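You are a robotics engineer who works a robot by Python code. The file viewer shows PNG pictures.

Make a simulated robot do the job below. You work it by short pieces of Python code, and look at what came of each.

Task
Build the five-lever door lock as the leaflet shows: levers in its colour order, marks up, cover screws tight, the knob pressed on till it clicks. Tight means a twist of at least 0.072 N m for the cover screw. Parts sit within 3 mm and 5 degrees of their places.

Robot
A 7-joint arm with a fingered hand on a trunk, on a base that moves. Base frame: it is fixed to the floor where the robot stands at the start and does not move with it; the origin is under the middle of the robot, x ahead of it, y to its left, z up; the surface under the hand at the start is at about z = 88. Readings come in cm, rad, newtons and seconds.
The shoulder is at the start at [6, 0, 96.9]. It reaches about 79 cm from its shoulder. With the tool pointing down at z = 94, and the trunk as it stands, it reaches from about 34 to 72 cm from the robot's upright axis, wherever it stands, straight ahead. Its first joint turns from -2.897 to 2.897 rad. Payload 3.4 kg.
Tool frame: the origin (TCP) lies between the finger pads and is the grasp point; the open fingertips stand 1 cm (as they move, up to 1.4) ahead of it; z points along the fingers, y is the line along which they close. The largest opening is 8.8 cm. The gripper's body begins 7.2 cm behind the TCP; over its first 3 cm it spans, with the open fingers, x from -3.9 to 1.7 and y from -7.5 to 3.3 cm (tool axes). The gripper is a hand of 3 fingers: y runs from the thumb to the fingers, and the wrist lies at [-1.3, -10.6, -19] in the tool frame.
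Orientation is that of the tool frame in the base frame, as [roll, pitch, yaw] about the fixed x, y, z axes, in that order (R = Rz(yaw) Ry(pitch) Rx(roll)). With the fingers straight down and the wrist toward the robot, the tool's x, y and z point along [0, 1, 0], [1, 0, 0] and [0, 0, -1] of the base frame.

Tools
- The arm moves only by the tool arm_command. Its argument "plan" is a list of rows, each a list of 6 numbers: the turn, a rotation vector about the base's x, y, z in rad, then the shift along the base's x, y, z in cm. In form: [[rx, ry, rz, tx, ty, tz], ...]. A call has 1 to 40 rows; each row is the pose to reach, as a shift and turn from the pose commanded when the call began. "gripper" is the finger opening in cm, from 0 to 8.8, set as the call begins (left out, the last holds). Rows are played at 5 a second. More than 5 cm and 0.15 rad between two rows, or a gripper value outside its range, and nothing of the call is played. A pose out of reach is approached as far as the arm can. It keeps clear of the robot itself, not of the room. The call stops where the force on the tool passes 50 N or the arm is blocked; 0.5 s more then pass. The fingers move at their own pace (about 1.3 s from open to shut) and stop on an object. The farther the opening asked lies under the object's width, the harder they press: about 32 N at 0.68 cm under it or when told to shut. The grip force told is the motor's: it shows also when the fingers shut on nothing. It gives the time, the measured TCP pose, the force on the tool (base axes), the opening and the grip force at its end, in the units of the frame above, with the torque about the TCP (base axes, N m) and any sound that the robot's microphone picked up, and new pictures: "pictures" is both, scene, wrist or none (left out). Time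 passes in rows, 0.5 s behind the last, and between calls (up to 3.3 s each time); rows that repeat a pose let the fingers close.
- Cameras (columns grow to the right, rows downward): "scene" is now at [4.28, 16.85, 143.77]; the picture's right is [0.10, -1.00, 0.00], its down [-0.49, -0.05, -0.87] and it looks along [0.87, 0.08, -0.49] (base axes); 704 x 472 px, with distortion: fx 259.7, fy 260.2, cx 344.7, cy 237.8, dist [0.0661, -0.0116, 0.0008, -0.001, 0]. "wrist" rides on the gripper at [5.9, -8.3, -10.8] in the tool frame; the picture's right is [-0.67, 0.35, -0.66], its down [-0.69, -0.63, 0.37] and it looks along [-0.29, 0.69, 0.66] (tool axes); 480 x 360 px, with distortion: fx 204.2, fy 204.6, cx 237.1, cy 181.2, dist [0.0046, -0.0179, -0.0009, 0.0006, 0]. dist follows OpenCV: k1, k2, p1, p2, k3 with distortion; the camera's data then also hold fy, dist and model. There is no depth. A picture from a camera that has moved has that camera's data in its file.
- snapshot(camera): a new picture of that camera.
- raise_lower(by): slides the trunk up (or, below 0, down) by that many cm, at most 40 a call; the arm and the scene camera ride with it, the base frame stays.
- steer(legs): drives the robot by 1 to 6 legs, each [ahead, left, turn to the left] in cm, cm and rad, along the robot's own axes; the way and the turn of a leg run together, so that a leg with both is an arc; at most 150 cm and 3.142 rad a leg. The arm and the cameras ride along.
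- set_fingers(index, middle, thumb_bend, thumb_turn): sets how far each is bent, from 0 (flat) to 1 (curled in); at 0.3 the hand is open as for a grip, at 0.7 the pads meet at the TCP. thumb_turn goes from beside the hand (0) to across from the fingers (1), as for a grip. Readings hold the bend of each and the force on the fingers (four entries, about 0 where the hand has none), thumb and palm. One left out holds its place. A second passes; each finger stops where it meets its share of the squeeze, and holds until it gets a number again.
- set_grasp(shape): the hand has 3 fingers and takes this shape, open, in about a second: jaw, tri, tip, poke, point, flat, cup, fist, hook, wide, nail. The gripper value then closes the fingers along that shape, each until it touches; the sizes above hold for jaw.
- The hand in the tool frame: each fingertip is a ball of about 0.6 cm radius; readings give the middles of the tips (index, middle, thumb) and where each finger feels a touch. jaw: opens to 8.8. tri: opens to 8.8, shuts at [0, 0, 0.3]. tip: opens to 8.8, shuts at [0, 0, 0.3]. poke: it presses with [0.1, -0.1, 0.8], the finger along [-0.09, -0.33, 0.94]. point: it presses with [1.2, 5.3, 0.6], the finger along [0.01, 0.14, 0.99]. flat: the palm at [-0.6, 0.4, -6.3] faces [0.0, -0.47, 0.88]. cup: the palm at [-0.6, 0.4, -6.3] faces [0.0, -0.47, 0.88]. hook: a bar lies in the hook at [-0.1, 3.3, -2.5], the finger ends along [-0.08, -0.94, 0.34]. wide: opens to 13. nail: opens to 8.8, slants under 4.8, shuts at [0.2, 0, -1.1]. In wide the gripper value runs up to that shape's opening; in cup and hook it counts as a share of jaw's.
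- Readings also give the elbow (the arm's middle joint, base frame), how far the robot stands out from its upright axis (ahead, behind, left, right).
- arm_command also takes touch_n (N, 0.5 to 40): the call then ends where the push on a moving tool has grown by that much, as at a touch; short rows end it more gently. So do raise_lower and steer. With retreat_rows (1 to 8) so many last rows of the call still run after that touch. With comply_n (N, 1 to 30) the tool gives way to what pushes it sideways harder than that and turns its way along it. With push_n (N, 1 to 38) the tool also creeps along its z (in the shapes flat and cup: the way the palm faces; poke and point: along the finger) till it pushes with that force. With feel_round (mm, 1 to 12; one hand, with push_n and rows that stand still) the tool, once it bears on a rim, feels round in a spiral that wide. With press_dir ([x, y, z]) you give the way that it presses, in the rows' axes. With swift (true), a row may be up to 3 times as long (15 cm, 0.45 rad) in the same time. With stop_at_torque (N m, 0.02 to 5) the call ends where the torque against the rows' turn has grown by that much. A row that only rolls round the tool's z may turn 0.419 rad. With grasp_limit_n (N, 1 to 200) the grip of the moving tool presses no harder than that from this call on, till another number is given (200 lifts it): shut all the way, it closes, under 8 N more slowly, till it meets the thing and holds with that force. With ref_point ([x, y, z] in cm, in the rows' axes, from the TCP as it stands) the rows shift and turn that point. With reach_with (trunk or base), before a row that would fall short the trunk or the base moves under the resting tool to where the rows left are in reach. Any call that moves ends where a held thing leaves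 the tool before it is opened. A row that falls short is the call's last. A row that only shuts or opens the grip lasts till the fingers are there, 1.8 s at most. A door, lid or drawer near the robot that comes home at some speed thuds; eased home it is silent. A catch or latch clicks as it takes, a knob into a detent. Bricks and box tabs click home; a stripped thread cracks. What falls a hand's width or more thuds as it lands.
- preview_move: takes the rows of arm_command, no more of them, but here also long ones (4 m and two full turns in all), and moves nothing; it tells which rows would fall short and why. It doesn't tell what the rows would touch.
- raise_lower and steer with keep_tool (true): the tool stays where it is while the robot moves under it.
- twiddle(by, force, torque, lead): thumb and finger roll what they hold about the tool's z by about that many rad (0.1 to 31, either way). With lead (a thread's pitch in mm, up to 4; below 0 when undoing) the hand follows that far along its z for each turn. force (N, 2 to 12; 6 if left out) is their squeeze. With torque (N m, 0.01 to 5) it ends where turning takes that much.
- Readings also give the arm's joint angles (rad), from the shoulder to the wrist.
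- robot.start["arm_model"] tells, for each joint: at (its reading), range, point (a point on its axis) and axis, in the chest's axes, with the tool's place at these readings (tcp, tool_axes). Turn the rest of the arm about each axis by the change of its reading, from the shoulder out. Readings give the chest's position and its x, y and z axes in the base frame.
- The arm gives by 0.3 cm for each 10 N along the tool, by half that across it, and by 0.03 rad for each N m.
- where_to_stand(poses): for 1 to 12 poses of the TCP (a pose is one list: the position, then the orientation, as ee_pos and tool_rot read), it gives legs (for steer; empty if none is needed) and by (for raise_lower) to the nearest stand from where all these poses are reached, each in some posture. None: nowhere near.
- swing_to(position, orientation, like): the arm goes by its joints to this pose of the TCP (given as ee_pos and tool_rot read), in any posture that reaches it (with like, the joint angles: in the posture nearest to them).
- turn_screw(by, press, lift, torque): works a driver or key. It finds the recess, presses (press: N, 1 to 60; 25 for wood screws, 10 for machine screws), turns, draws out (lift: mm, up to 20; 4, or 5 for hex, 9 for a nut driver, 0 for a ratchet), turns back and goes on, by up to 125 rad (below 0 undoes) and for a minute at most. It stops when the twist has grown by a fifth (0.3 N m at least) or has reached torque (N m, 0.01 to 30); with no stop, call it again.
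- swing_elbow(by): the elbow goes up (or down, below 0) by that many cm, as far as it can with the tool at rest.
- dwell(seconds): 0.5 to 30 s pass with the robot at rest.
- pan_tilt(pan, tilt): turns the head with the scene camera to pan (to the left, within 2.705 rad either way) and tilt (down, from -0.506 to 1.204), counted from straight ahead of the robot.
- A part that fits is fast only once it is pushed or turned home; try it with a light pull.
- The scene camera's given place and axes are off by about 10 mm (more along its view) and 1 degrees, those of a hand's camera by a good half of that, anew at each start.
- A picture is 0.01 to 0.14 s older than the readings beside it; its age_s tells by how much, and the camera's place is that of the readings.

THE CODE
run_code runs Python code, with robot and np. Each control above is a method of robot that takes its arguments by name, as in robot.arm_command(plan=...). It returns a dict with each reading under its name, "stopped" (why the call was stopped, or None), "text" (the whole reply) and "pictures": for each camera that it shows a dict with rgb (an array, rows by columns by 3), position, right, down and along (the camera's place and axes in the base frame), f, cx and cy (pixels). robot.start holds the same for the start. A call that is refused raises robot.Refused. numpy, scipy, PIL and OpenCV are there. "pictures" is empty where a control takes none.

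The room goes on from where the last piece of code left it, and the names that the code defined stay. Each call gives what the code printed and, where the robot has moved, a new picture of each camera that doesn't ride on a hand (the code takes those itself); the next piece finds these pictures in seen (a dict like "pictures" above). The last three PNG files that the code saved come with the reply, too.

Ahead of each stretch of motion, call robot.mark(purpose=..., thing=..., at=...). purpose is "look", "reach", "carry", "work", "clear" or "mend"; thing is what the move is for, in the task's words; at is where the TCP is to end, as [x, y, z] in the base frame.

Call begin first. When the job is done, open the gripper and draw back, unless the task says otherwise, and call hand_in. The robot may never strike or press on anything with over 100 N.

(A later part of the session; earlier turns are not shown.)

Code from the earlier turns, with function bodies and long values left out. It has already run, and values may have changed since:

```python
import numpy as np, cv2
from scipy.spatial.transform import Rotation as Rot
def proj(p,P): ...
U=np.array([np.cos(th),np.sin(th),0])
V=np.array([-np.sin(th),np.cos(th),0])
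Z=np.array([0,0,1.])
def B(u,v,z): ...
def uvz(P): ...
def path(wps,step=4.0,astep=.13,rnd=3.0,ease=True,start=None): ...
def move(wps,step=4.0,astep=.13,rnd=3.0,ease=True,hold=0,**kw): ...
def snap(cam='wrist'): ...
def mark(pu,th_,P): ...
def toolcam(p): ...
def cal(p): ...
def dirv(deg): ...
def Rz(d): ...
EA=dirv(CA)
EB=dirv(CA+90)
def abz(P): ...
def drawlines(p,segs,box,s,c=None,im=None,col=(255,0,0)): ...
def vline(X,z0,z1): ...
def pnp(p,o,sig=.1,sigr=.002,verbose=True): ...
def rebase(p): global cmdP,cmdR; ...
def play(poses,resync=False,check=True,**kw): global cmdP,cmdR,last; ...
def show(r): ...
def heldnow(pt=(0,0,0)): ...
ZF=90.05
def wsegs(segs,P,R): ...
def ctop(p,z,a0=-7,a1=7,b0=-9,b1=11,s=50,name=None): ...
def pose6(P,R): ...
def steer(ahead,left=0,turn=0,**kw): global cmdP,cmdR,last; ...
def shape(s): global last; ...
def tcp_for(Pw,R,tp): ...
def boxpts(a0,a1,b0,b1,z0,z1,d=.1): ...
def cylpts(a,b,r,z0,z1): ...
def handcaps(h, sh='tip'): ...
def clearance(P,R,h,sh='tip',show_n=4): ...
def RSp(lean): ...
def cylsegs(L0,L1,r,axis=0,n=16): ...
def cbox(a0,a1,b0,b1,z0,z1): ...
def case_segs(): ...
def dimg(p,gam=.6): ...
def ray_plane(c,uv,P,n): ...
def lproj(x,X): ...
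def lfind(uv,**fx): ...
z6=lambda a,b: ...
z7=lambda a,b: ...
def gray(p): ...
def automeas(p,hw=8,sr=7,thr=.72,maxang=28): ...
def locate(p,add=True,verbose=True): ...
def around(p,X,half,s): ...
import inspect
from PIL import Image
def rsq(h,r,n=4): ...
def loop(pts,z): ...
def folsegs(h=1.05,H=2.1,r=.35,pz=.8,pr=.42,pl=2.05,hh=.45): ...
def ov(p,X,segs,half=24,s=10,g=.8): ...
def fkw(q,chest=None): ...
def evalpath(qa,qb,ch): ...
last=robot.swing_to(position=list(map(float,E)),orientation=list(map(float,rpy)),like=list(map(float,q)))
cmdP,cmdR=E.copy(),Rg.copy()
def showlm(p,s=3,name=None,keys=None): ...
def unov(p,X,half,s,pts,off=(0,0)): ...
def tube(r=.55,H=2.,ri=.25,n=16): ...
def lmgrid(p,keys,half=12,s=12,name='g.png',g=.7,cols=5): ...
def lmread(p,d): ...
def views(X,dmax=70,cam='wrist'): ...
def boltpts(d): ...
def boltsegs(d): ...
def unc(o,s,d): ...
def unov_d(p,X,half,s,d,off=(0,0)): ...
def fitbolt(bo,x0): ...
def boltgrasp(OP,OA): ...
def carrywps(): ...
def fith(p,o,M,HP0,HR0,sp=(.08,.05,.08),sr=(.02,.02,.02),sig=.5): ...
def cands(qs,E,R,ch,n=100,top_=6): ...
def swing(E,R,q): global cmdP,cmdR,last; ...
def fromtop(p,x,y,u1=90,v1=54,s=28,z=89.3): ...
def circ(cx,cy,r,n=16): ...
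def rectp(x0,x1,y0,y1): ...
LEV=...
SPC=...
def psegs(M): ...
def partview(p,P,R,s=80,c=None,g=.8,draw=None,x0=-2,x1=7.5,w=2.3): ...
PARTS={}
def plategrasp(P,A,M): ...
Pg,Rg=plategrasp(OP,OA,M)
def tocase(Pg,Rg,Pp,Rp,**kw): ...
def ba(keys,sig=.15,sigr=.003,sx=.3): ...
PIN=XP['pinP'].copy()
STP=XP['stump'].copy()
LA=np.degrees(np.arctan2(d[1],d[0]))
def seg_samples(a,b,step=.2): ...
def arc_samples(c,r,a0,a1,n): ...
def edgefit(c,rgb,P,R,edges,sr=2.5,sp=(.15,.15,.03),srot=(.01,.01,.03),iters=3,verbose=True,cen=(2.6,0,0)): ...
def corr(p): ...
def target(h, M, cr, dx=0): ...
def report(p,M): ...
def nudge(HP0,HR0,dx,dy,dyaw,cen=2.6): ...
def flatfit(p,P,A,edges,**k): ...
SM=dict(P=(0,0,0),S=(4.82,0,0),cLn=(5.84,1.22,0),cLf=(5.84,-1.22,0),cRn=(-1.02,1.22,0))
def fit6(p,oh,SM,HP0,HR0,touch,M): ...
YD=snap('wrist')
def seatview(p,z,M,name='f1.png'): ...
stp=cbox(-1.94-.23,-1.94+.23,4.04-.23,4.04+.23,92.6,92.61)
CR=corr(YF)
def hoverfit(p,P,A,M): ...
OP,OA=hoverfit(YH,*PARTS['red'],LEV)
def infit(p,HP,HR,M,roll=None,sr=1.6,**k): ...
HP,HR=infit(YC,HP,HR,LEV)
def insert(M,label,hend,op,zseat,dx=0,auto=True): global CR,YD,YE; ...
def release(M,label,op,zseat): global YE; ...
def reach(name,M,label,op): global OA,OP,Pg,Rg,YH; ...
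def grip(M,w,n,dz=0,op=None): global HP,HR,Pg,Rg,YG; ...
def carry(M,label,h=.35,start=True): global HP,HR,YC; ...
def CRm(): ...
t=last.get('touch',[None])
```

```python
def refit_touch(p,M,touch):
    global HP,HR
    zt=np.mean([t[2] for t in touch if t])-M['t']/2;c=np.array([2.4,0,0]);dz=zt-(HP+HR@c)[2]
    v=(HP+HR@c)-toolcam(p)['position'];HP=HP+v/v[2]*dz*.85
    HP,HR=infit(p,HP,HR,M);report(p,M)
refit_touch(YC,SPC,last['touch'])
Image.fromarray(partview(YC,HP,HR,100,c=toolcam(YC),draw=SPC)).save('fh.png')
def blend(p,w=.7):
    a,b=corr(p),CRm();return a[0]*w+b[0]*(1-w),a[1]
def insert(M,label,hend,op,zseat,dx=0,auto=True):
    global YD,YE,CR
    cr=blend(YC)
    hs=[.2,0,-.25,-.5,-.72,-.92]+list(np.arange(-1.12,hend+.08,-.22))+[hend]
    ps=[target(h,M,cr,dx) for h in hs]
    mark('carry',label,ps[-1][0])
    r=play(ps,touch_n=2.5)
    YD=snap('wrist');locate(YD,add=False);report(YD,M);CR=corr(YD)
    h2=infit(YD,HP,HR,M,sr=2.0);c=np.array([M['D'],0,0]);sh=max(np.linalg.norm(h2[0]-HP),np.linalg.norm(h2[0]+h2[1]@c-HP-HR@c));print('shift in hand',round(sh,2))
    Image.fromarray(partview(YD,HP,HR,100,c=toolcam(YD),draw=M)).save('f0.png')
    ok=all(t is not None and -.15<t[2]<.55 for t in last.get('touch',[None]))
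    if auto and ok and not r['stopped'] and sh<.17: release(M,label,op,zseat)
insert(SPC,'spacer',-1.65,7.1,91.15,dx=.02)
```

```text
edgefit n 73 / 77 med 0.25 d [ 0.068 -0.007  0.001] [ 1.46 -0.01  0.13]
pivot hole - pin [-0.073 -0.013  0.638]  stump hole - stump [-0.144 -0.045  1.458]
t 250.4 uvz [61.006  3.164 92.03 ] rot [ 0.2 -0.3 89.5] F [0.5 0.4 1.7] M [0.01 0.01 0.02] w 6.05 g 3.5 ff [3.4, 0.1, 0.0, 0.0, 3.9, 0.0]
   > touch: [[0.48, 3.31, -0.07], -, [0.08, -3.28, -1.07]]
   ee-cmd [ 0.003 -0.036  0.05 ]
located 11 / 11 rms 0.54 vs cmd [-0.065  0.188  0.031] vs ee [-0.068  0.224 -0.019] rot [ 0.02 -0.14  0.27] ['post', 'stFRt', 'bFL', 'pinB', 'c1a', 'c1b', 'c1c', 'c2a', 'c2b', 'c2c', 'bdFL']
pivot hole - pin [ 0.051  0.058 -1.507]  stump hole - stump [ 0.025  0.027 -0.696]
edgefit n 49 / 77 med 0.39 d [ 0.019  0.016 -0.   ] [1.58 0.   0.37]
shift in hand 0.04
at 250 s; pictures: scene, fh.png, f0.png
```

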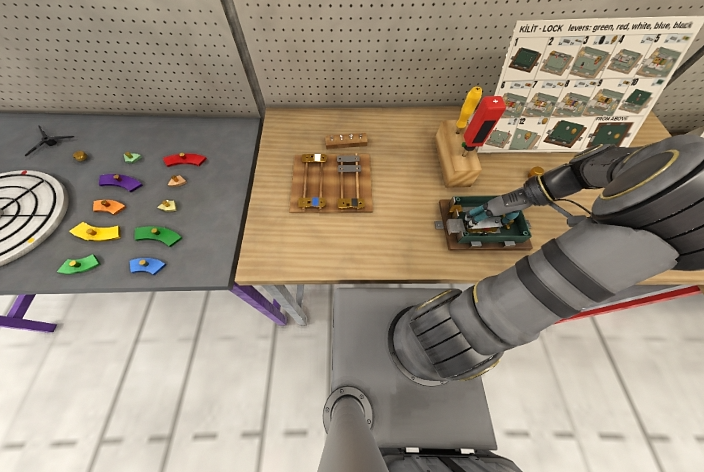

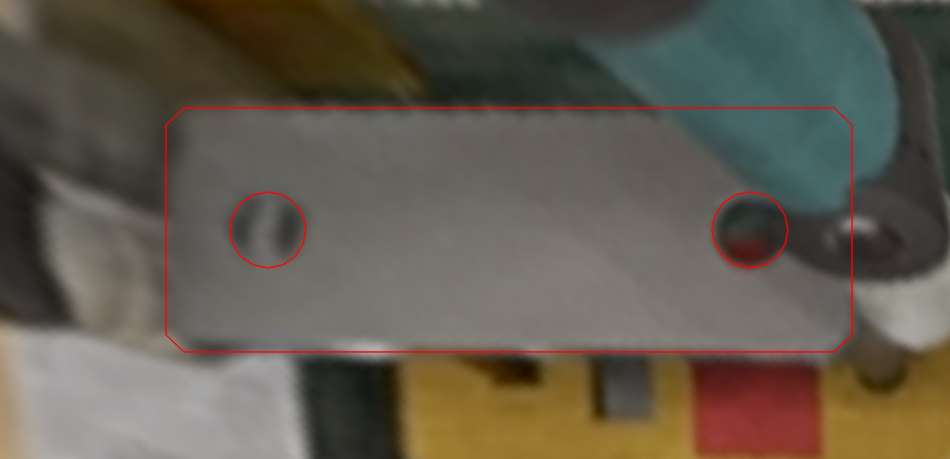

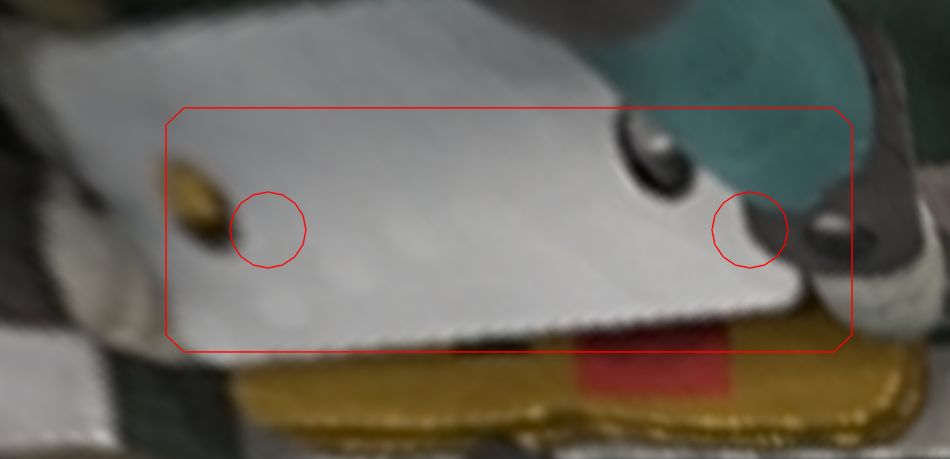

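```python
pins=list(stp)+list(wsegs(tube(.275,3.36,.17),np.r_[PIN[:2],ZF],np.eye(3)))
a=drawlines(dimg(YD,.8),[],(195,165,285,280),8);b=drawlines(YD,pins,(195,165,285,280),8,im=a.copy(),col=(0,255,255))
Image.fromarray(np.hstack([a,b])).save('f1.png');print(last['text'][:600])
```

```text
time_s: 250.4
ee_pos: [59.53, 13.71, 92.03]
tool_rot: [3.136, 0.002, -2.976]
ft_force: [0.4, 0.5, 1.7]
wrist_torque: [0.01, 0.01, 0.02]
width: 6.05
grip_force: 3.5
shape: jaw
bend: [0.42, 0.45, 0.41, 0.99]
finger forces: [3.4, 0.1, 0.0, 0.0, 3.9, 0.0]
fingertips: [[0.44, 3.67, 0.33], [-0.9, 3.41, 0.35], [0.01, -3.63, 0.31]]
touch: [[0.48, 3.31, -0.07], -, [0.08, -3.28, -1.07]]
joint angles: [1.094, 0.501, 0.353, 1.813, 0.316, 1.321, -2.452]
elbow: [39.72, 15.54, 128.54]
joints allow a turn about the tool's z of: [1.92, -1.745]
trunk travel left (down, up): [-54.5, 4.5]
robot x, y, heading: [23
at 250 s; pictures: f1.png
```

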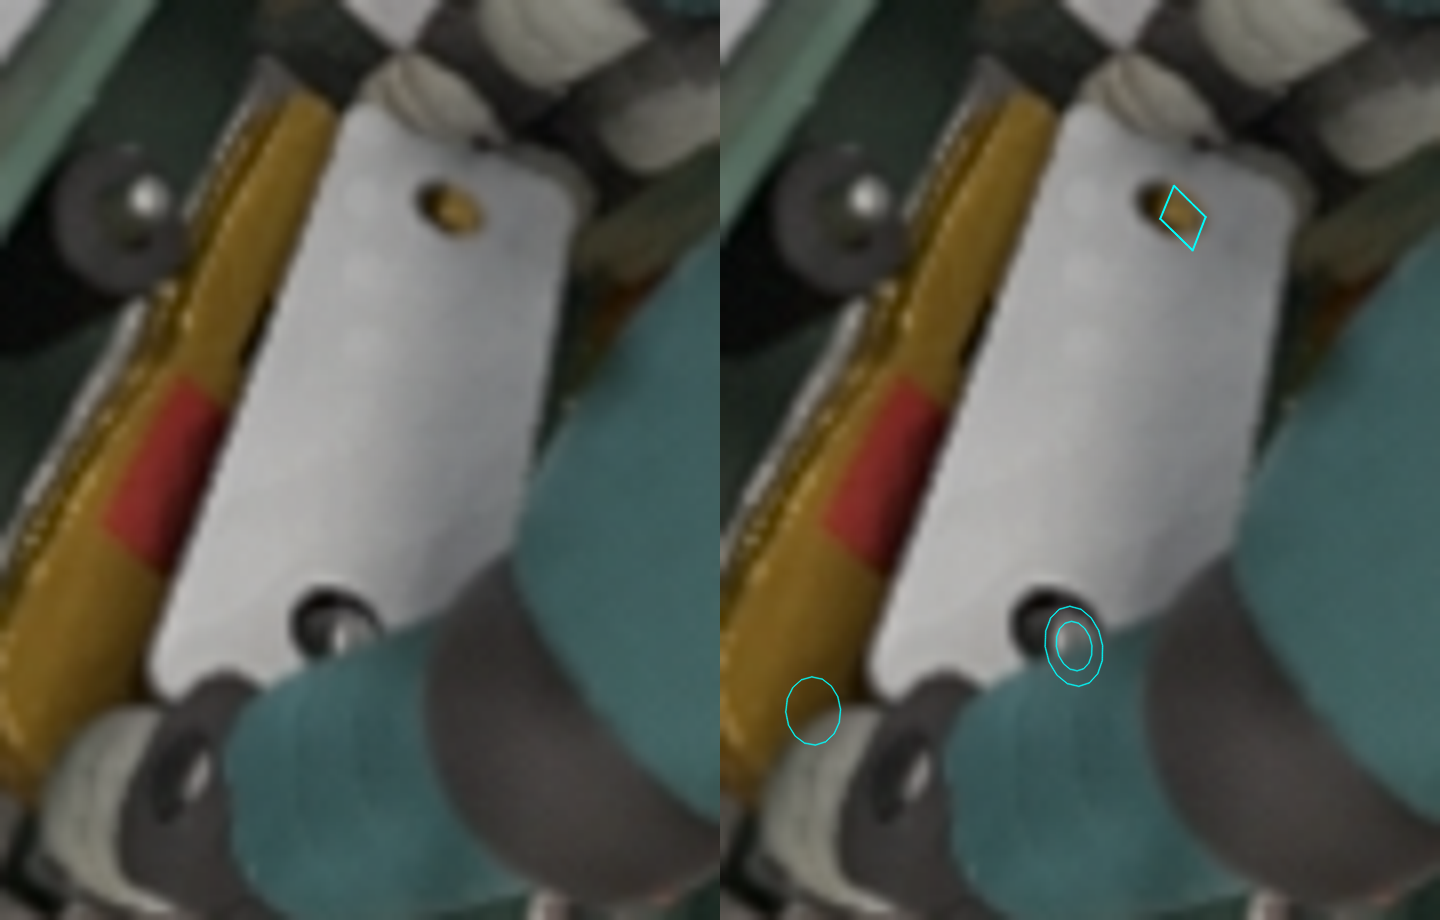

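```python
oh=unc((195,165),8,dict(P=(337,628),S=(451,208),cLn=(352,93),cLf=(584,190),cRn=(138,690)))
HP,HR=fit6(YD,oh,SM,HP,HR,[t for t in last['touch'] if t],SPC)
Rw=YD['fix'][1]@HR;print('pitch',np.degrees(np.arcsin(Rw[2,0])),'roll',np.degrees(np.arcsin(Rw[2,1])));report(YD,SPC)
Image.fromarray(partview(YD,HP,HR,100,c=toolcam(YD),draw=SPC)).save('f1.png')
print([abz(YD['fix'][0]+YD['fix'][1]@np.array(t)) for t in last['fingertips']])
```

```text
[ 0.   0.3  0.  -0.3  0.5  0.4 -0.4 -0.2 -0.1 -0.3  0.2 -0.7 -0.1  0.8]
pitch -7.78345755183937 roll -26.554770416500965
pivot hole - pin [-0.013  0.181 -0.263]  stump hole - stump [-0.099  0.104 -0.113]
[array([-2.413,  5.386, 91.713]), array([-1.079,  5.094, 91.694]), array([-2.154, -1.922, 91.668])]
at 250 s; pictures: f1.png
```

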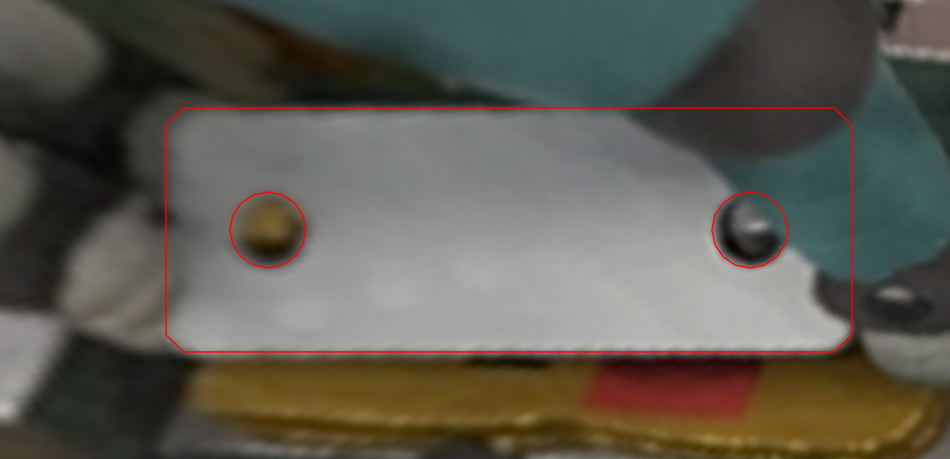

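```python
mark('mend','spacer',cmdP+EA*.11-EB*.13)
play([(cmdP+EA*.11-EB*.13,cmdR)])
YD=snap('wrist');locate(YD,add=False)
a=drawlines(dimg(YD,.8),[],(195,165,285,280),8);b=drawlines(YD,pins,(195,165,285,280),8,im=a.copy(),col=(0,255,255))
Image.fromarray(np.hstack([a,b])).save('f1.png')
```

```text
t 251.2 uvz [60.942  3.145 92.04 ] rot [ 0.2 -0.3 89.6] F [ 0.4  2.  -0.5] M [-0.02 -0.04  0.01] w 5.84 g 2.7 ff [4.4, 0.2, 0.0, 0.0, 3.3, 0.0]
   > touch: [[0.58, 3.47, -0.09], -, [0.24, -3.29, -1.16]]
   ee-cmd [-0.173  0.073  0.06 ]
located 10 / 10 rms 0.50 vs cmd [-0.109  0.271  0.039] vs ee [ 0.065  0.198 -0.021] rot [-0.11 -0.05  0.3 ] ['stFRt', 'bFL', 'pinB', 'c1a', 'c1b', 'c1c', 'c2a', 'c2b', 'c2c', 'bdFL']
at 251 s; pictures: scene, f1.png
```

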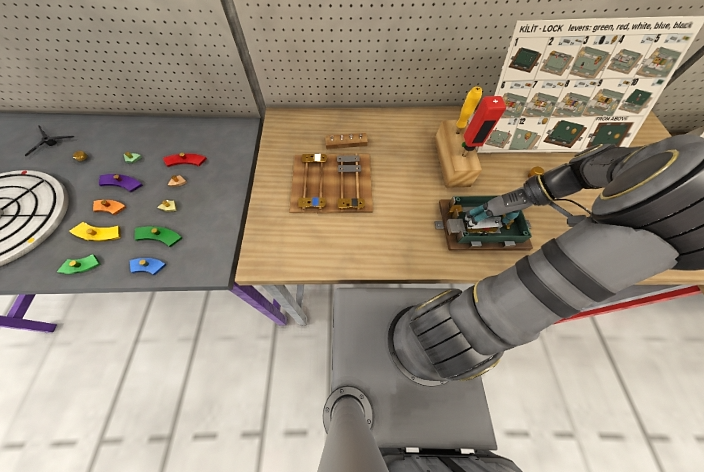

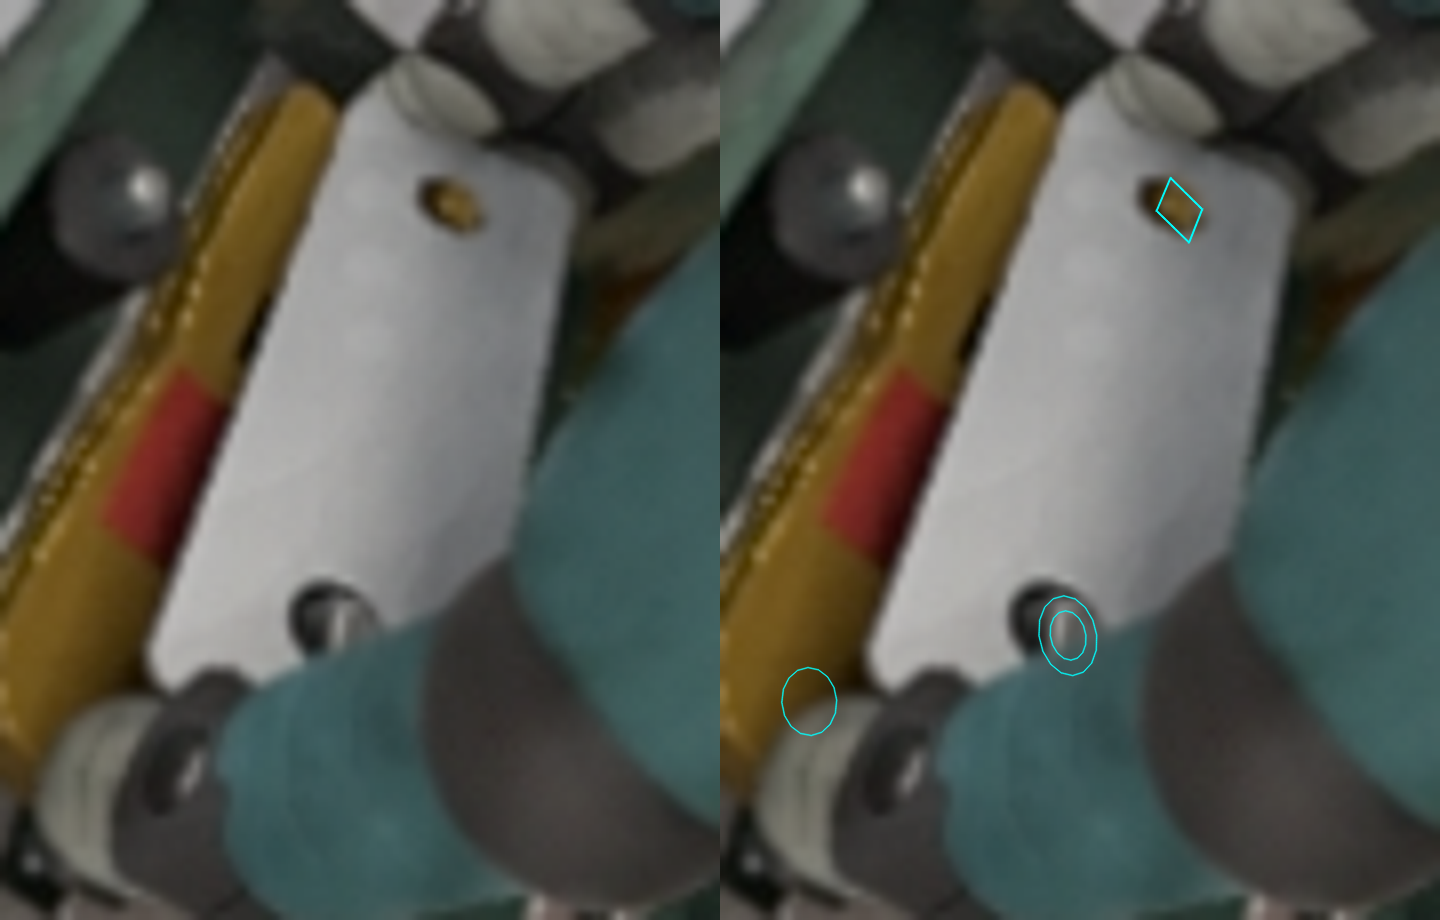

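```python
P0=cmdP.copy()
mark('clear','spacer',P0+Z*4)
play([(P0,cmdR),(P0-EB*.15+Z*.1,cmdR),(P0-EB*.2+Z*.15,cmdR)],gripper=7.4)
YE=snap('wrist');locate(YE,add=False);seatview(YE,91.15,SPC)
print([abz(YE['fix'][0]+YE['fix'][1]@np.array(t)) for t in last['fingertips']])
```

```text
t 252.9 uvz [61.138  2.816 92.17 ] rot [ 0.2 -0.4 89.5] F [ 0.8  0.4 -0.6] M [ 0.02 -0.01  0.04] w 7.49 g 0.1 ff [0.1, 0.1, 0.1, 0.1, 0.1, 0.1]
   ee-cmd [ 0.02  -0.056  0.04 ]
located 13 / 13 rms 0.43 vs cmd [-0.04   0.157 -0.05 ] vs ee [-0.059  0.213 -0.09 ] rot [ 0.03 -0.14  0.26] ['bFR', 'post', 'stFRt', 'bFL', 'pinB', 'rkFR', 'c1a', 'c1b', 'c1c', 'c2a', 'c2b', 'c2c', 'bdFL']
[array([-2.282,  5.646, 91.698]), array([-0.932,  5.643, 91.722]), array([-1.949, -3.036, 91.839])]
at 253 s; pictures: scene, f1.png
```

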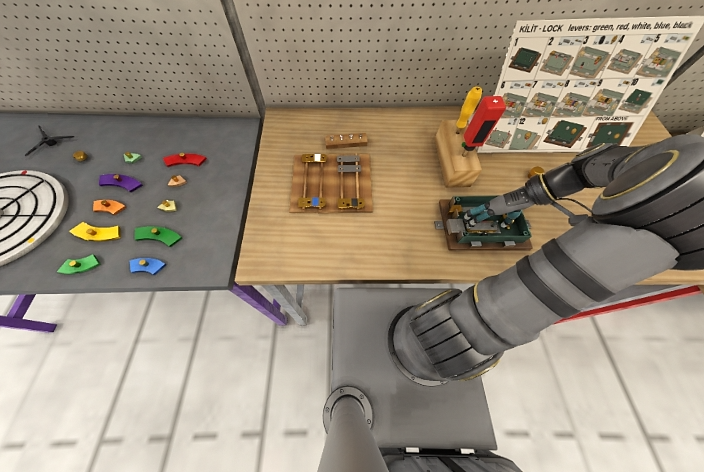

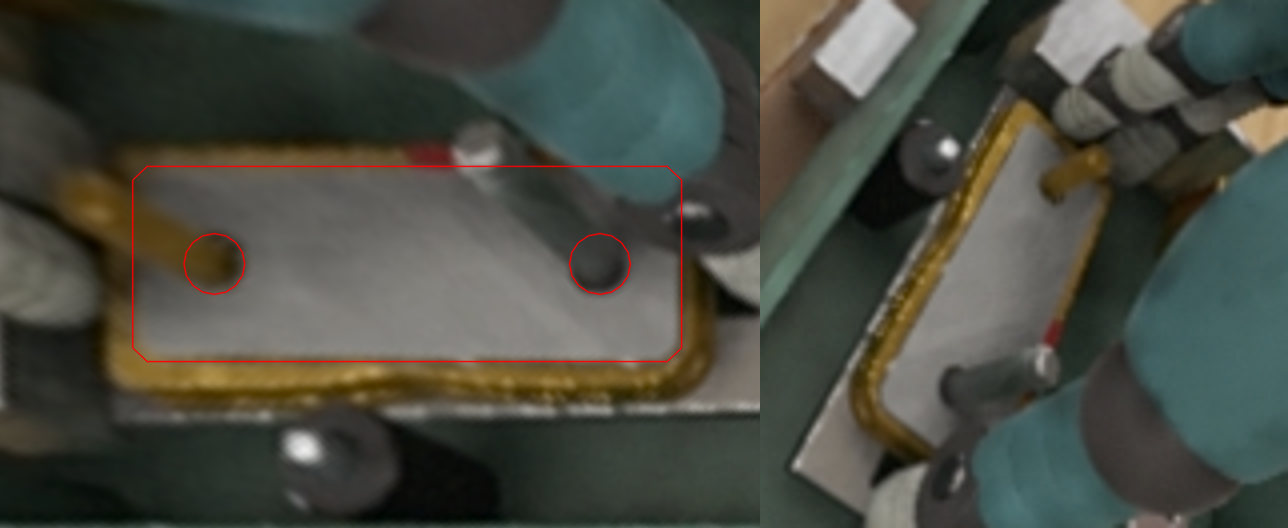

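```python
BIAS=EA*.1+EB*.03
def target(h,M,cr,dx=0):
    Rt=cr[1]@cmdR;Rpart=Rt@HR;x=Rpart[:,0];a=np.degrees(np.arctan2(x@V,x@U))
    Rt=Rot.from_rotvec(Z*np.radians(LA-a)).as_matrix()@Rt
    P=PIN+BIAS+Z*(h+M['t'])+dirv(LA)*dx-Rt@HP
    return P-cr[0],cr[1].T@Rt
def report(p,M):
    Pf,Rf=p['fix'];a=Pf+Rf@HP-BIAS;b=Pf+Rf@(HP+HR@np.array([M['D'],0,0]))-BIAS
    print('pivot hole - pin',abz(a)-abz(PIN),' stump hole - stump',abz(b)-abz(STP))
def reach(name,M,label,op):
    global Pg,Rg,OP,OA,YH
    OP,OA=PARTS[name];Pg,Rg=plategrasp(OP,OA,M)
    mark('reach',label,Pg)
    P0=cmdP.copy()
    ps=[(P0+Z*.7,cmdR)]+path([(np.r_[P0[:2],96.3]+V*.3,cmdR),(B(66,20,98),Rg),(Pg+Z*5-V*1,Rg),(Pg+Z*1.3,Rg)],step=4.8,rnd=4,start=(P0+Z*.7,cmdR))
    play(ps,gripper=op)
    YH=snap('wrist');YH['fix']=YH['cmd']
    OP,OA=hoverfit(YH,OP,OA,M)
    Image.fromarray(partview(YH,OP,Rz(OA),100,draw=M)).save('fh.png');print(last['fingertips'],last['joint angles'])
# leave the case with the present opening, widen only once clear of the bolt's head
P0=cmdP.copy();OP,OA=PARTS['white'];Pg,Rg=plategrasp(OP,OA,LEV)
mark('reach','white lever',Pg)
play([(P0+Z*.7,cmdR)]+path([(np.r_[P0[:2],96.3]+V*.3,cmdR),(B(66,20,98),Rg),(Pg+Z*5-V*1,Rg),(Pg+Z*1.5,Rg)],step=4.8,rnd=4,start=(P0+Z*.7,cmdR)))
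YH=snap('wrist');YH['fix']=YH['cmd'];OP,OA=hoverfit(YH,OP,OA,LEV)
Image.fromarray(partview(YH,OP,Rz(OA),100,draw=LEV)).save('fh.png');print(last['fingertips'],last['joint angles'])
```

```text
t 256.9 uvz [84.97  47.446 91.35 ] rot [ 0.4 -0.4 91.1] F [ 0.  -0.4  0.1] M [-0.01 -0.01  0.  ] w 7.49 g 0.1 ff [0.1, 0.0, 0.1, 0.0, 0.0, 0.0]
   ee-cmd [-0.126  0.004  0.18 ]
edgefit n 82 / 82 med 0.25 d [-0.148 -0.08   0.037] [ 0.02 -0.    0.39]
[[0.46, 4.29, 0.42], [-0.89, 4.32, 0.4], [-0.08, -4.38, 0.2]] [-0.063, 1.108, 0.49, 0.838, 0.225, 1.079, -1.414]
at 257 s; pictures: scene, fh.png
```

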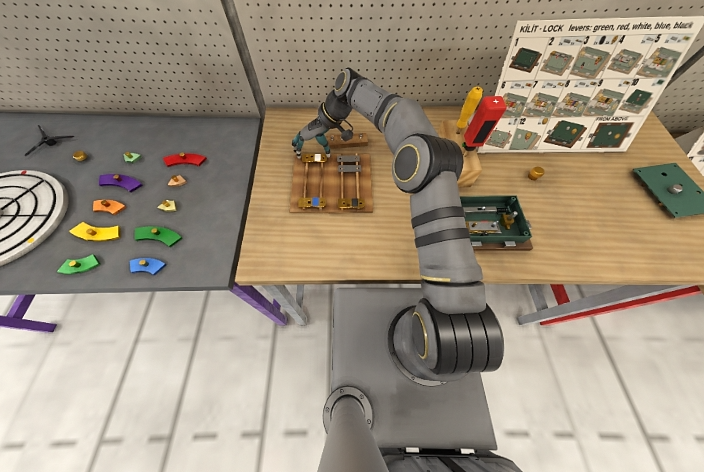

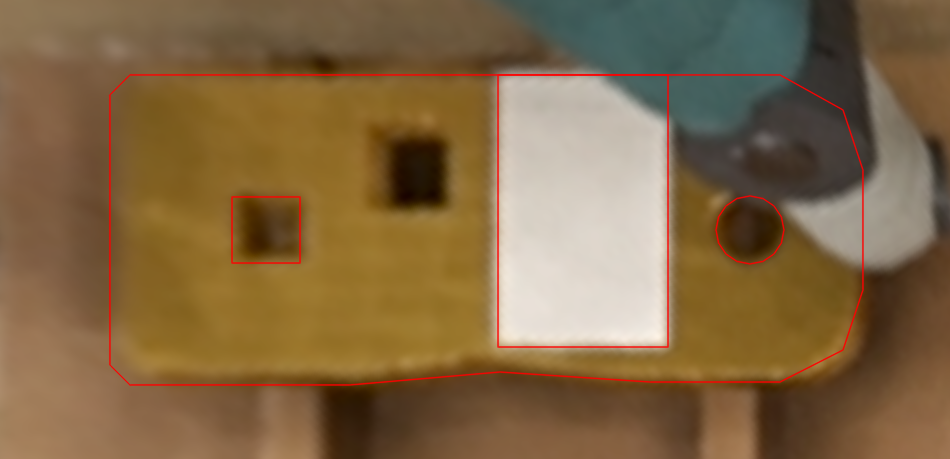

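```python
v=OP+dirv(OA)*2-cal(YH)['position'];OP=OP+v/v[2]*(-.14)
def grip(M,w,n,dz=0,op=None):
    global Pg,Rg,HP,HR,YG
    Pg,Rg=plategrasp(OP,OA,M);Pg=Pg+Z*dz
    kw=dict(gripper=op) if op else {}
    play([(Pg+Z*d,Rg) for d in ((1.3,1.0,.55,.15,0) if op else (.65,.18,0))],**kw);print(last['fingertips'])
    play([(Pg,Rg)],gripper=w,grasp_limit_n=n)
    YG=snap('wrist');YG['fix']=YG['cmd']
    HR=Rg.T@Rz(OA);HP=Rg.T@(OP-Pg)
    HP,HR=infit(YG,HP,HR,M,sr=2.2);print(HP,last['fingertips'],last.get('touch'))
    Image.fromarray(partview(YG,HP,HR,100,c=toolcam(YG),draw=M)).save('f0.png')
    return all(t is not None and -.05<t[2]<.5 for t in last.get('touch',[None]))
if grip(LEV,6.6,7,op=8.6): carry(LEV,'white lever')
```

```text
t 258.1 uvz [85.199 47.365 89.54 ] rot [ 0.6 -0.4 91.5] F [0.2 0.3 0.6] M [-0.   -0.01  0.  ] w 8.59 g 0.0 ff [0.1, 0.1, 0.0, 0.1, 0.1, 0.0]
   ee-cmd [-0.046 -0.019 -0.027]
[[0.51, 4.81, 0.33], [-0.92, 4.86, 0.29], [-0.02, -4.92, 0.17]]
t 259.5 uvz [85.209 47.363 89.56 ] rot [ 0.6 -0.5 91.5] F [-0.8 -0.4  0.2] M [-0.01 -0.01 -0.04] w 7.4 g 6.5 ff [3.3, 2.2, 0.0, 0.1, 5.4, 0.0]
   > mean force: [0.1, -0.05, 0.09]
   > touch: [[0.51, 3.79, 0.11], [-0.89, 3.78, 0.28], [-0.06, -3.6, 0.08]]
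   ee-cmd [-0.036 -0.021 -0.007]
edgefit n 78 / 82 med 0.12 d [-0.222  0.4    0.589] [-0.    0.   -0.35]
[ 0.316 -2.89  -0.514] [[0.48, 4.21, 0.45], [-0.9, 4.18, 0.32], [0.0, -4.08, 0.33]] [[0.51, 3.79, 0.11], [-0.89, 3.78, 0.28], [-0.06, -3.6, 0.08]]
t 263.7 uvz [61.621  3.655 93.58 ] rot [ 0.5 -0.4 91.5] F [ 0.6 -0.6  1.5] M [-0.08  0.    0.  ] w 7.31 g 7.1 ff [3.4, 2.1, 0.0, 0.0, 5.8, 0.0]
   > touch: [[0.55, 3.81, -0.01], [-0.87, 3.82, 0.12], [0.08, -3.57, 0.03]]
   ee-cmd [ 0.145 -0.001  0.032]
located 13 / 13 rms 0.53 vs cmd [0.038 0.133 0.038] vs ee [-0.107  0.133  0.006] rot [ 0.11 -0.1   0.32] ['bFR', 'post', 'stFRt', 'stFRb', 'bFL', 'pinB', 'c1a', 'c1b', 'c1c', 'c2a', 'c2b', 'c2c', 'bdFL']
edgefit n 80 / 82 med 0.37 d [ 0.067 -0.049  0.001] [-0.04 -0.   -0.63]
pivot hole - pin [0.109 0.046 0.657]  stump hole - stump [0.127 0.035 1.469]
[[0.55, 3.81, -0.01], [-0.87, 3.82, 0.12], [0.08, -3.57, 0.03]]
at 264 s; pictures: scene, f0.png, f1.png
```

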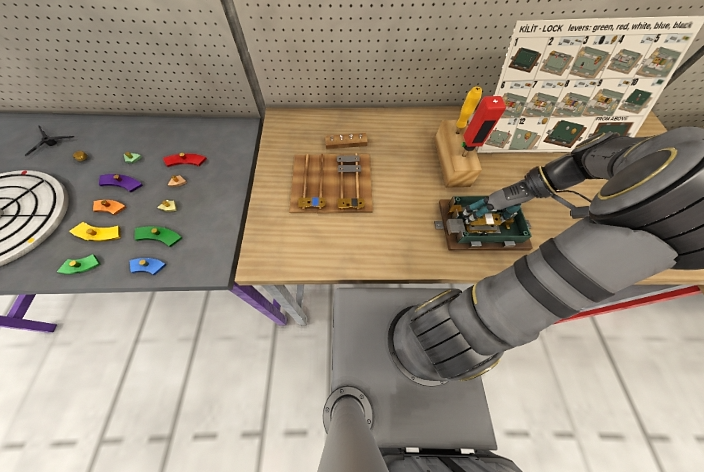

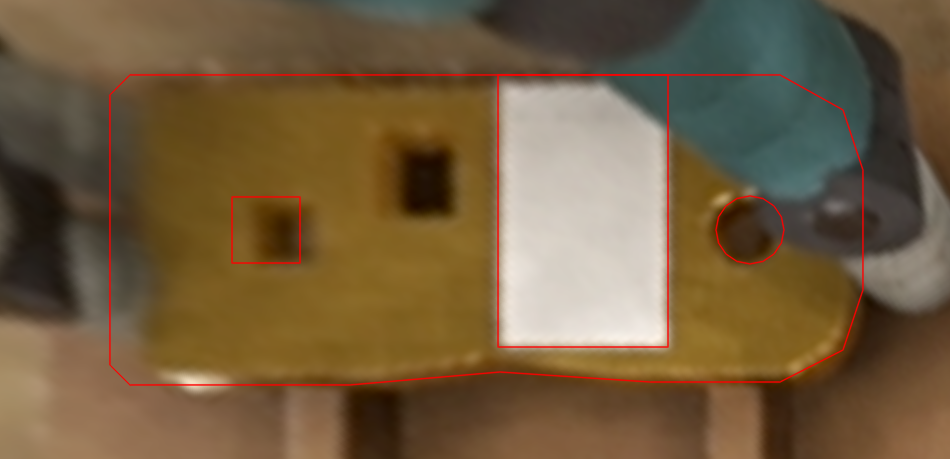

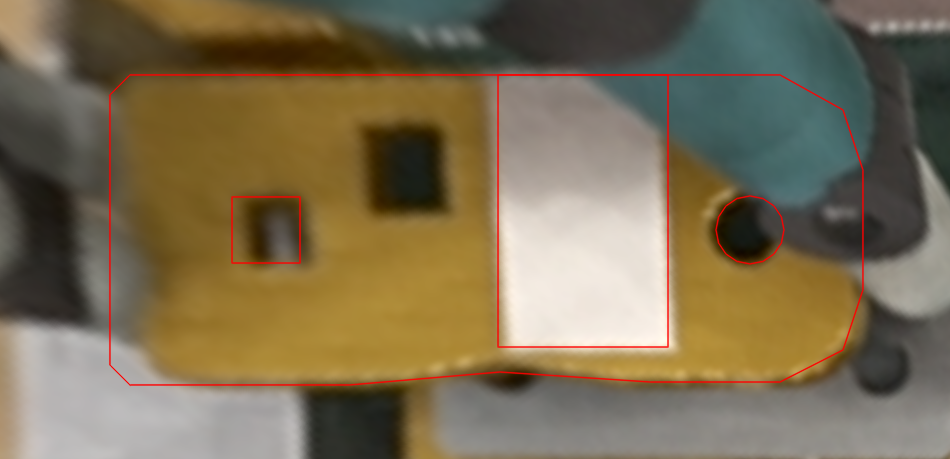

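```python
src=inspect.getsource(edgefit)
src=src.replace("return np.r_[(((proj(c,pts@R3.T+P3)-tgt)*n).sum(1)/.35)[ok],y[:3]/sp,y[3:]/srot]","e=(((proj(c,pts@R3.T+P3)-tgt)*n).sum(1)/.35)[ok];return np.r_[np.sign(e)*np.sqrt(2.25*np.log1p(e*e/2.25)+1e-12),y[:3]/sp,y[3:]/srot]").replace("least_squares(f,x,loss='cauchy',f_scale=1.5)","least_squares(f,x)")
exec(src)
HR=Rg.T@Rz(OA);HP=Rg.T@(OP-Pg);HP,HR=infit(YG,HP,HR,LEV,sr=2.2);print(HP)
refit_touch(YC,LEV,last['touch']);print(HP)
Image.fromarray(partview(YC,HP,HR,100,c=toolcam(YC),draw=LEV)).save('f0.png')
Pp,Rp=target(.3,LEV,blend(YC))
mark('mend','white lever',Pp)
play([(cmdP+Z*.45,cmdR),((cmdP+Pp)/2+Z*.3,Rp),(Pp,Rp),(Pp,Rp)][:3])
YC=snap('wrist');locate(YC,add=False);refit_touch(YC,LEV,last['touch']);print(HP)
Image.fromarray(partview(YC,HP,HR,100,c=toolcam(YC),draw=LEV)).save('f1.png')
```

```text
edgefit n 80 / 82 med 0.34 d [0.197 0.131 0.001] [-0.   -0.02 -1.54]
[ 0.101 -2.476  0.078]
edgefit n 78 / 82 med 0.41 d [ 0.1   -0.07   0.002] [-0.03 -0.01 -1.52]
pivot hole - pin [0.212 0.368 0.24 ]  stump hole - stump [0.406 0.352 1.054]
[ 0.189 -2.507 -0.093]
t 264.7 uvz [61.202  3.292 93.81 ] rot [ 0.5 -0.5 93.4] F [ 0.1 -0.  -1.2] M [-0.01  0.01  0.02] w 7.35 g 6.9 ff [3.5, 1.5, 0.0, 0.0, 5.3, 0.0]
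   > touch: [[0.54, 3.77, 0.13], [-0.84, 3.77, -0.1], [0.0, -3.64, 0.05]]
   ee-cmd [ 0.012  0.01  -0.101]
located 12 / 12 rms 0.50 vs cmd [ 0.036  0.082 -0.061] vs ee [0.024 0.072 0.04 ] rot [ 0.23 -0.05 -0.06] ['bFR', 'post', 'bFL', 'pinB', 'c1a', 'c1b', 'c1c', 'c2a', 'c2b', 'c2c', 'bdFL', 'caseFR']
edgefit n 59 / 82 med 0.41 d [-0.024 -0.011  0.001] [-0.01  0.   -1.33]
pivot hole - pin [-0.07  -0.113  0.541]  stump hole - stump [ 0.075 -0.127  1.366]
[ 0.262 -2.561 -0.136]
at 265 s; pictures: scene, f0.png, f1.png
```

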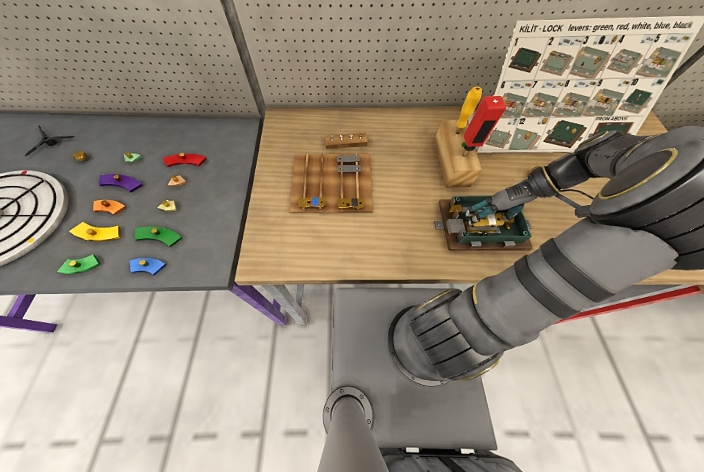

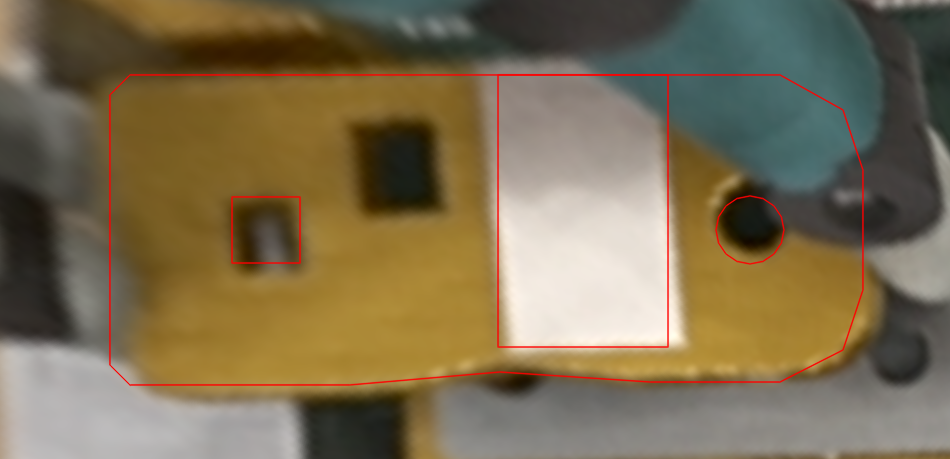

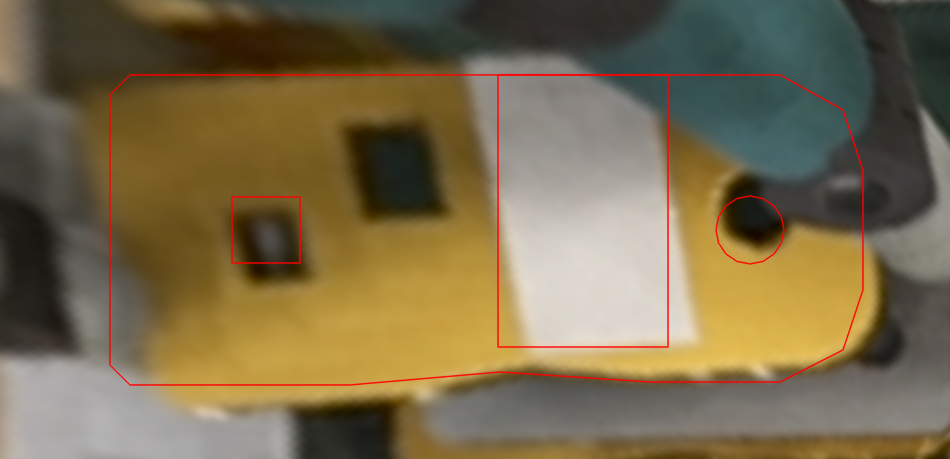

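```python
def frompv(p,HP,HR,d,s=100,x1=7.5,w=2.3): return {k:proj(toolcam(p),HP+HR@np.array([x1-(v[0]+.5)/s,(v[1]+.5)/s-w,0])) for k,v in d.items()}
LM=dict(P=(0,0,0),a=(5.18,-.33,0),b=(5.18,.33,0),c=(4.5,.33,0),d=(4.5,-.33,0),e=(2.53,1.18,0),f=(.81,1.18,0),g=(2.53,-1.56,0))
oh=frompv(YC,HP,HR,dict(P=(755,210),a=(226,208),b=(244,282),c=(312,279),d=(294,207),e=(527,350),f=(697,343),g=(465,57)))
HP,HR=fit6(YC,oh,LM,HP,HR,last['touch'],LEV);print(HP)
Rw=YC['fix'][1]@HR;print('pitch',np.degrees(np.arcsin(Rw[2,0])),'roll',np.degrees(np.arcsin(Rw[2,1])));report(YC,LEV)
HP2,HR2=edgefit(toolcam(YC),YC['rgb'],HP,HR,LEV['full'],sp=(.1,.1,.01),srot=(.05,.005,.02),sr=1.5)
Image.fromarray(np.vstack([partview(YC,HP,HR,100,c=toolcam(YC),draw=LEV),partview(YC,HP2,HR2,100,c=toolcam(YC),draw=LEV)])).save('f1.png')
```

```text
[-0.4 -0.4 -0.5 -0.7  0.2  0.1  0.5  0.5  0.1  0.3 -0.6 -0.4  0.8  0.5  0.   0.1  0.1 -0.4 -0.3 -0.3 -0.1  0.8]
[ 0.067 -2.608 -0.098]
pitch 0.8200086577958628 roll -10.96052225069619
pivot hole - pin [ 0.127 -0.151  0.502]  stump hole - stump [-0.076 -0.167  1.374]
edgefit n 81 / 82 med 0.19 d [-0.004  0.025  0.006] [-0.31 -0.37  0.58]
at 265 s; pictures: f1.png
```

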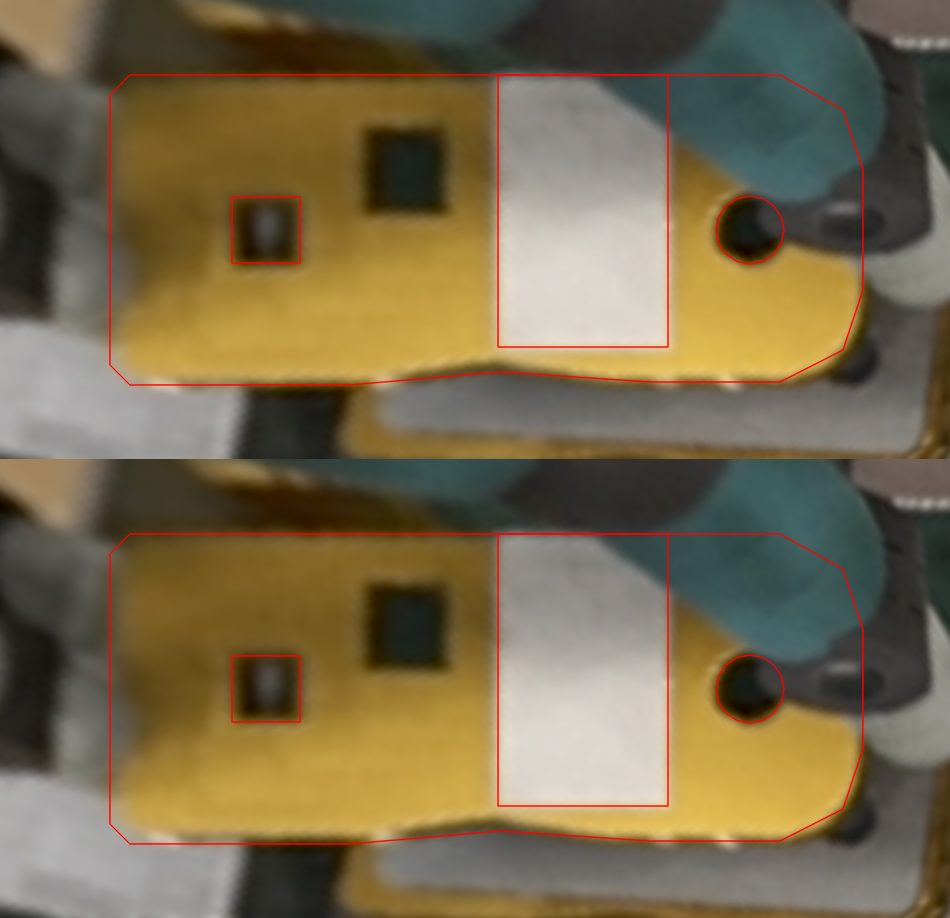

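```python
HP,HR=(HP+HP2)/2,HR2
BIAS=EA*.06
def target(h,M,cr,dx=0,level=True):
    Rt=cr[1]@cmdR;Rpart=Rt@HR;x=Rpart[:,0];a=np.degrees(np.arctan2(x@V,x@U))
    Rt=Rot.from_rotvec(Z*np.radians(LA-a)).as_matrix()@Rt;Rpart=Rt@HR
    ro=np.arcsin(Rpart[2,1])
    if level and abs(ro)>np.radians(3): Rt=Rot.from_rotvec(-Rpart[:,0]*ro).as_matrix()@Rt
    P=PIN+BIAS+Z*(h+M['t'])+dirv(LA)*dx-Rt@HP
    return P-cr[0],cr[1].T@Rt
def measure(M,sr=1.8,name='f1.png'):
    global YC,HP,HR
    YC=snap('wrist');locate(YC,add=False);touch=[t for t in last['touch'] if t];print(touch)
    c=np.array([2.4,0,0]);th=[t for t in touch if t[1]<0];fi=[t for t in touch if t[1]>0]
    zt=(np.mean([t[2] for t in th])+np.mean([t[2] for t in fi]))/2-M['t']/2;dz=zt-(HP+HR@c)[2]
    v=(HP+HR@c)-toolcam(YC)['position'];HP=HP+v/v[2]*dz*.7
    for k in range(2): HP,HR=edgefit(toolcam(YC),YC['rgb'],HP,HR,M['full'],sp=(.15,.15,.005),srot=(.06,.004,.02),sr=sr)
    Rw=YC['fix'][1]@HR;print('pitch %.1f roll %.1f'%(np.degrees(np.arcsin(Rw[2,0])),np.degrees(np.arcsin(Rw[2,1]))));report(YC,M)
    Image.fromarray(partview(YC,HP,HR,100,c=toolcam(YC),draw=M)).save(name)
Pp,Rp=target(.25,LEV,blend(YC))
mark('mend','white lever',Pp)
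ps=path([(Pp,Rp)],step=1,astep=.08,ease=False)
play(ps,grasp_limit_n=4.5)
measure(LEV)
```

```text
t 265.8 uvz [61.247  3.376 93.82 ] rot [ 9.1  8.4 90.3] F [ 0.6 -0.3  0.3] M [ 0.    0.01 -0.02] w 7.33 g 4.5 ff [2.4, 0.7, 0.0, 0.0, 3.3, 0.0]
   > touch: [[0.53, 3.8, 0.12], [-0.89, 3.81, 0.08], [0.01, -3.61, 0.05]]
   ee-cmd [ 0.092 -0.008 -0.103]
located 12 / 13 rms 0.57 vs cmd [-0.061  0.108 -0.097] vs ee [-0.153  0.115  0.006] rot [ 0.08 -0.25  0.04] ['bFR', 'post', 'stFRt', 'stFRb', 'bFL', 'pinB', 'c1a', 'c1c', 'c2a', 'c2b', 'c2c', 'bdFL']
[[0.53, 3.8, 0.12], [-0.89, 3.81, 0.08], [0.01, -3.61, 0.05]]
edgefit n 81 / 82 med 0.19 d [0.02  0.011 0.001] [ 2.12 -0.28 -0.44]
edgefit n 81 / 82 med 0.19 d [0.001 0.    0.001] [ 0.26 -0.22  0.05]
pitch 1.4 roll 2.2
pivot hole - pin [-0.095  0.045  0.45 ]  stump hole - stump [-0.07   0.032  1.371]
at 266 s; pictures: scene, f1.png
```

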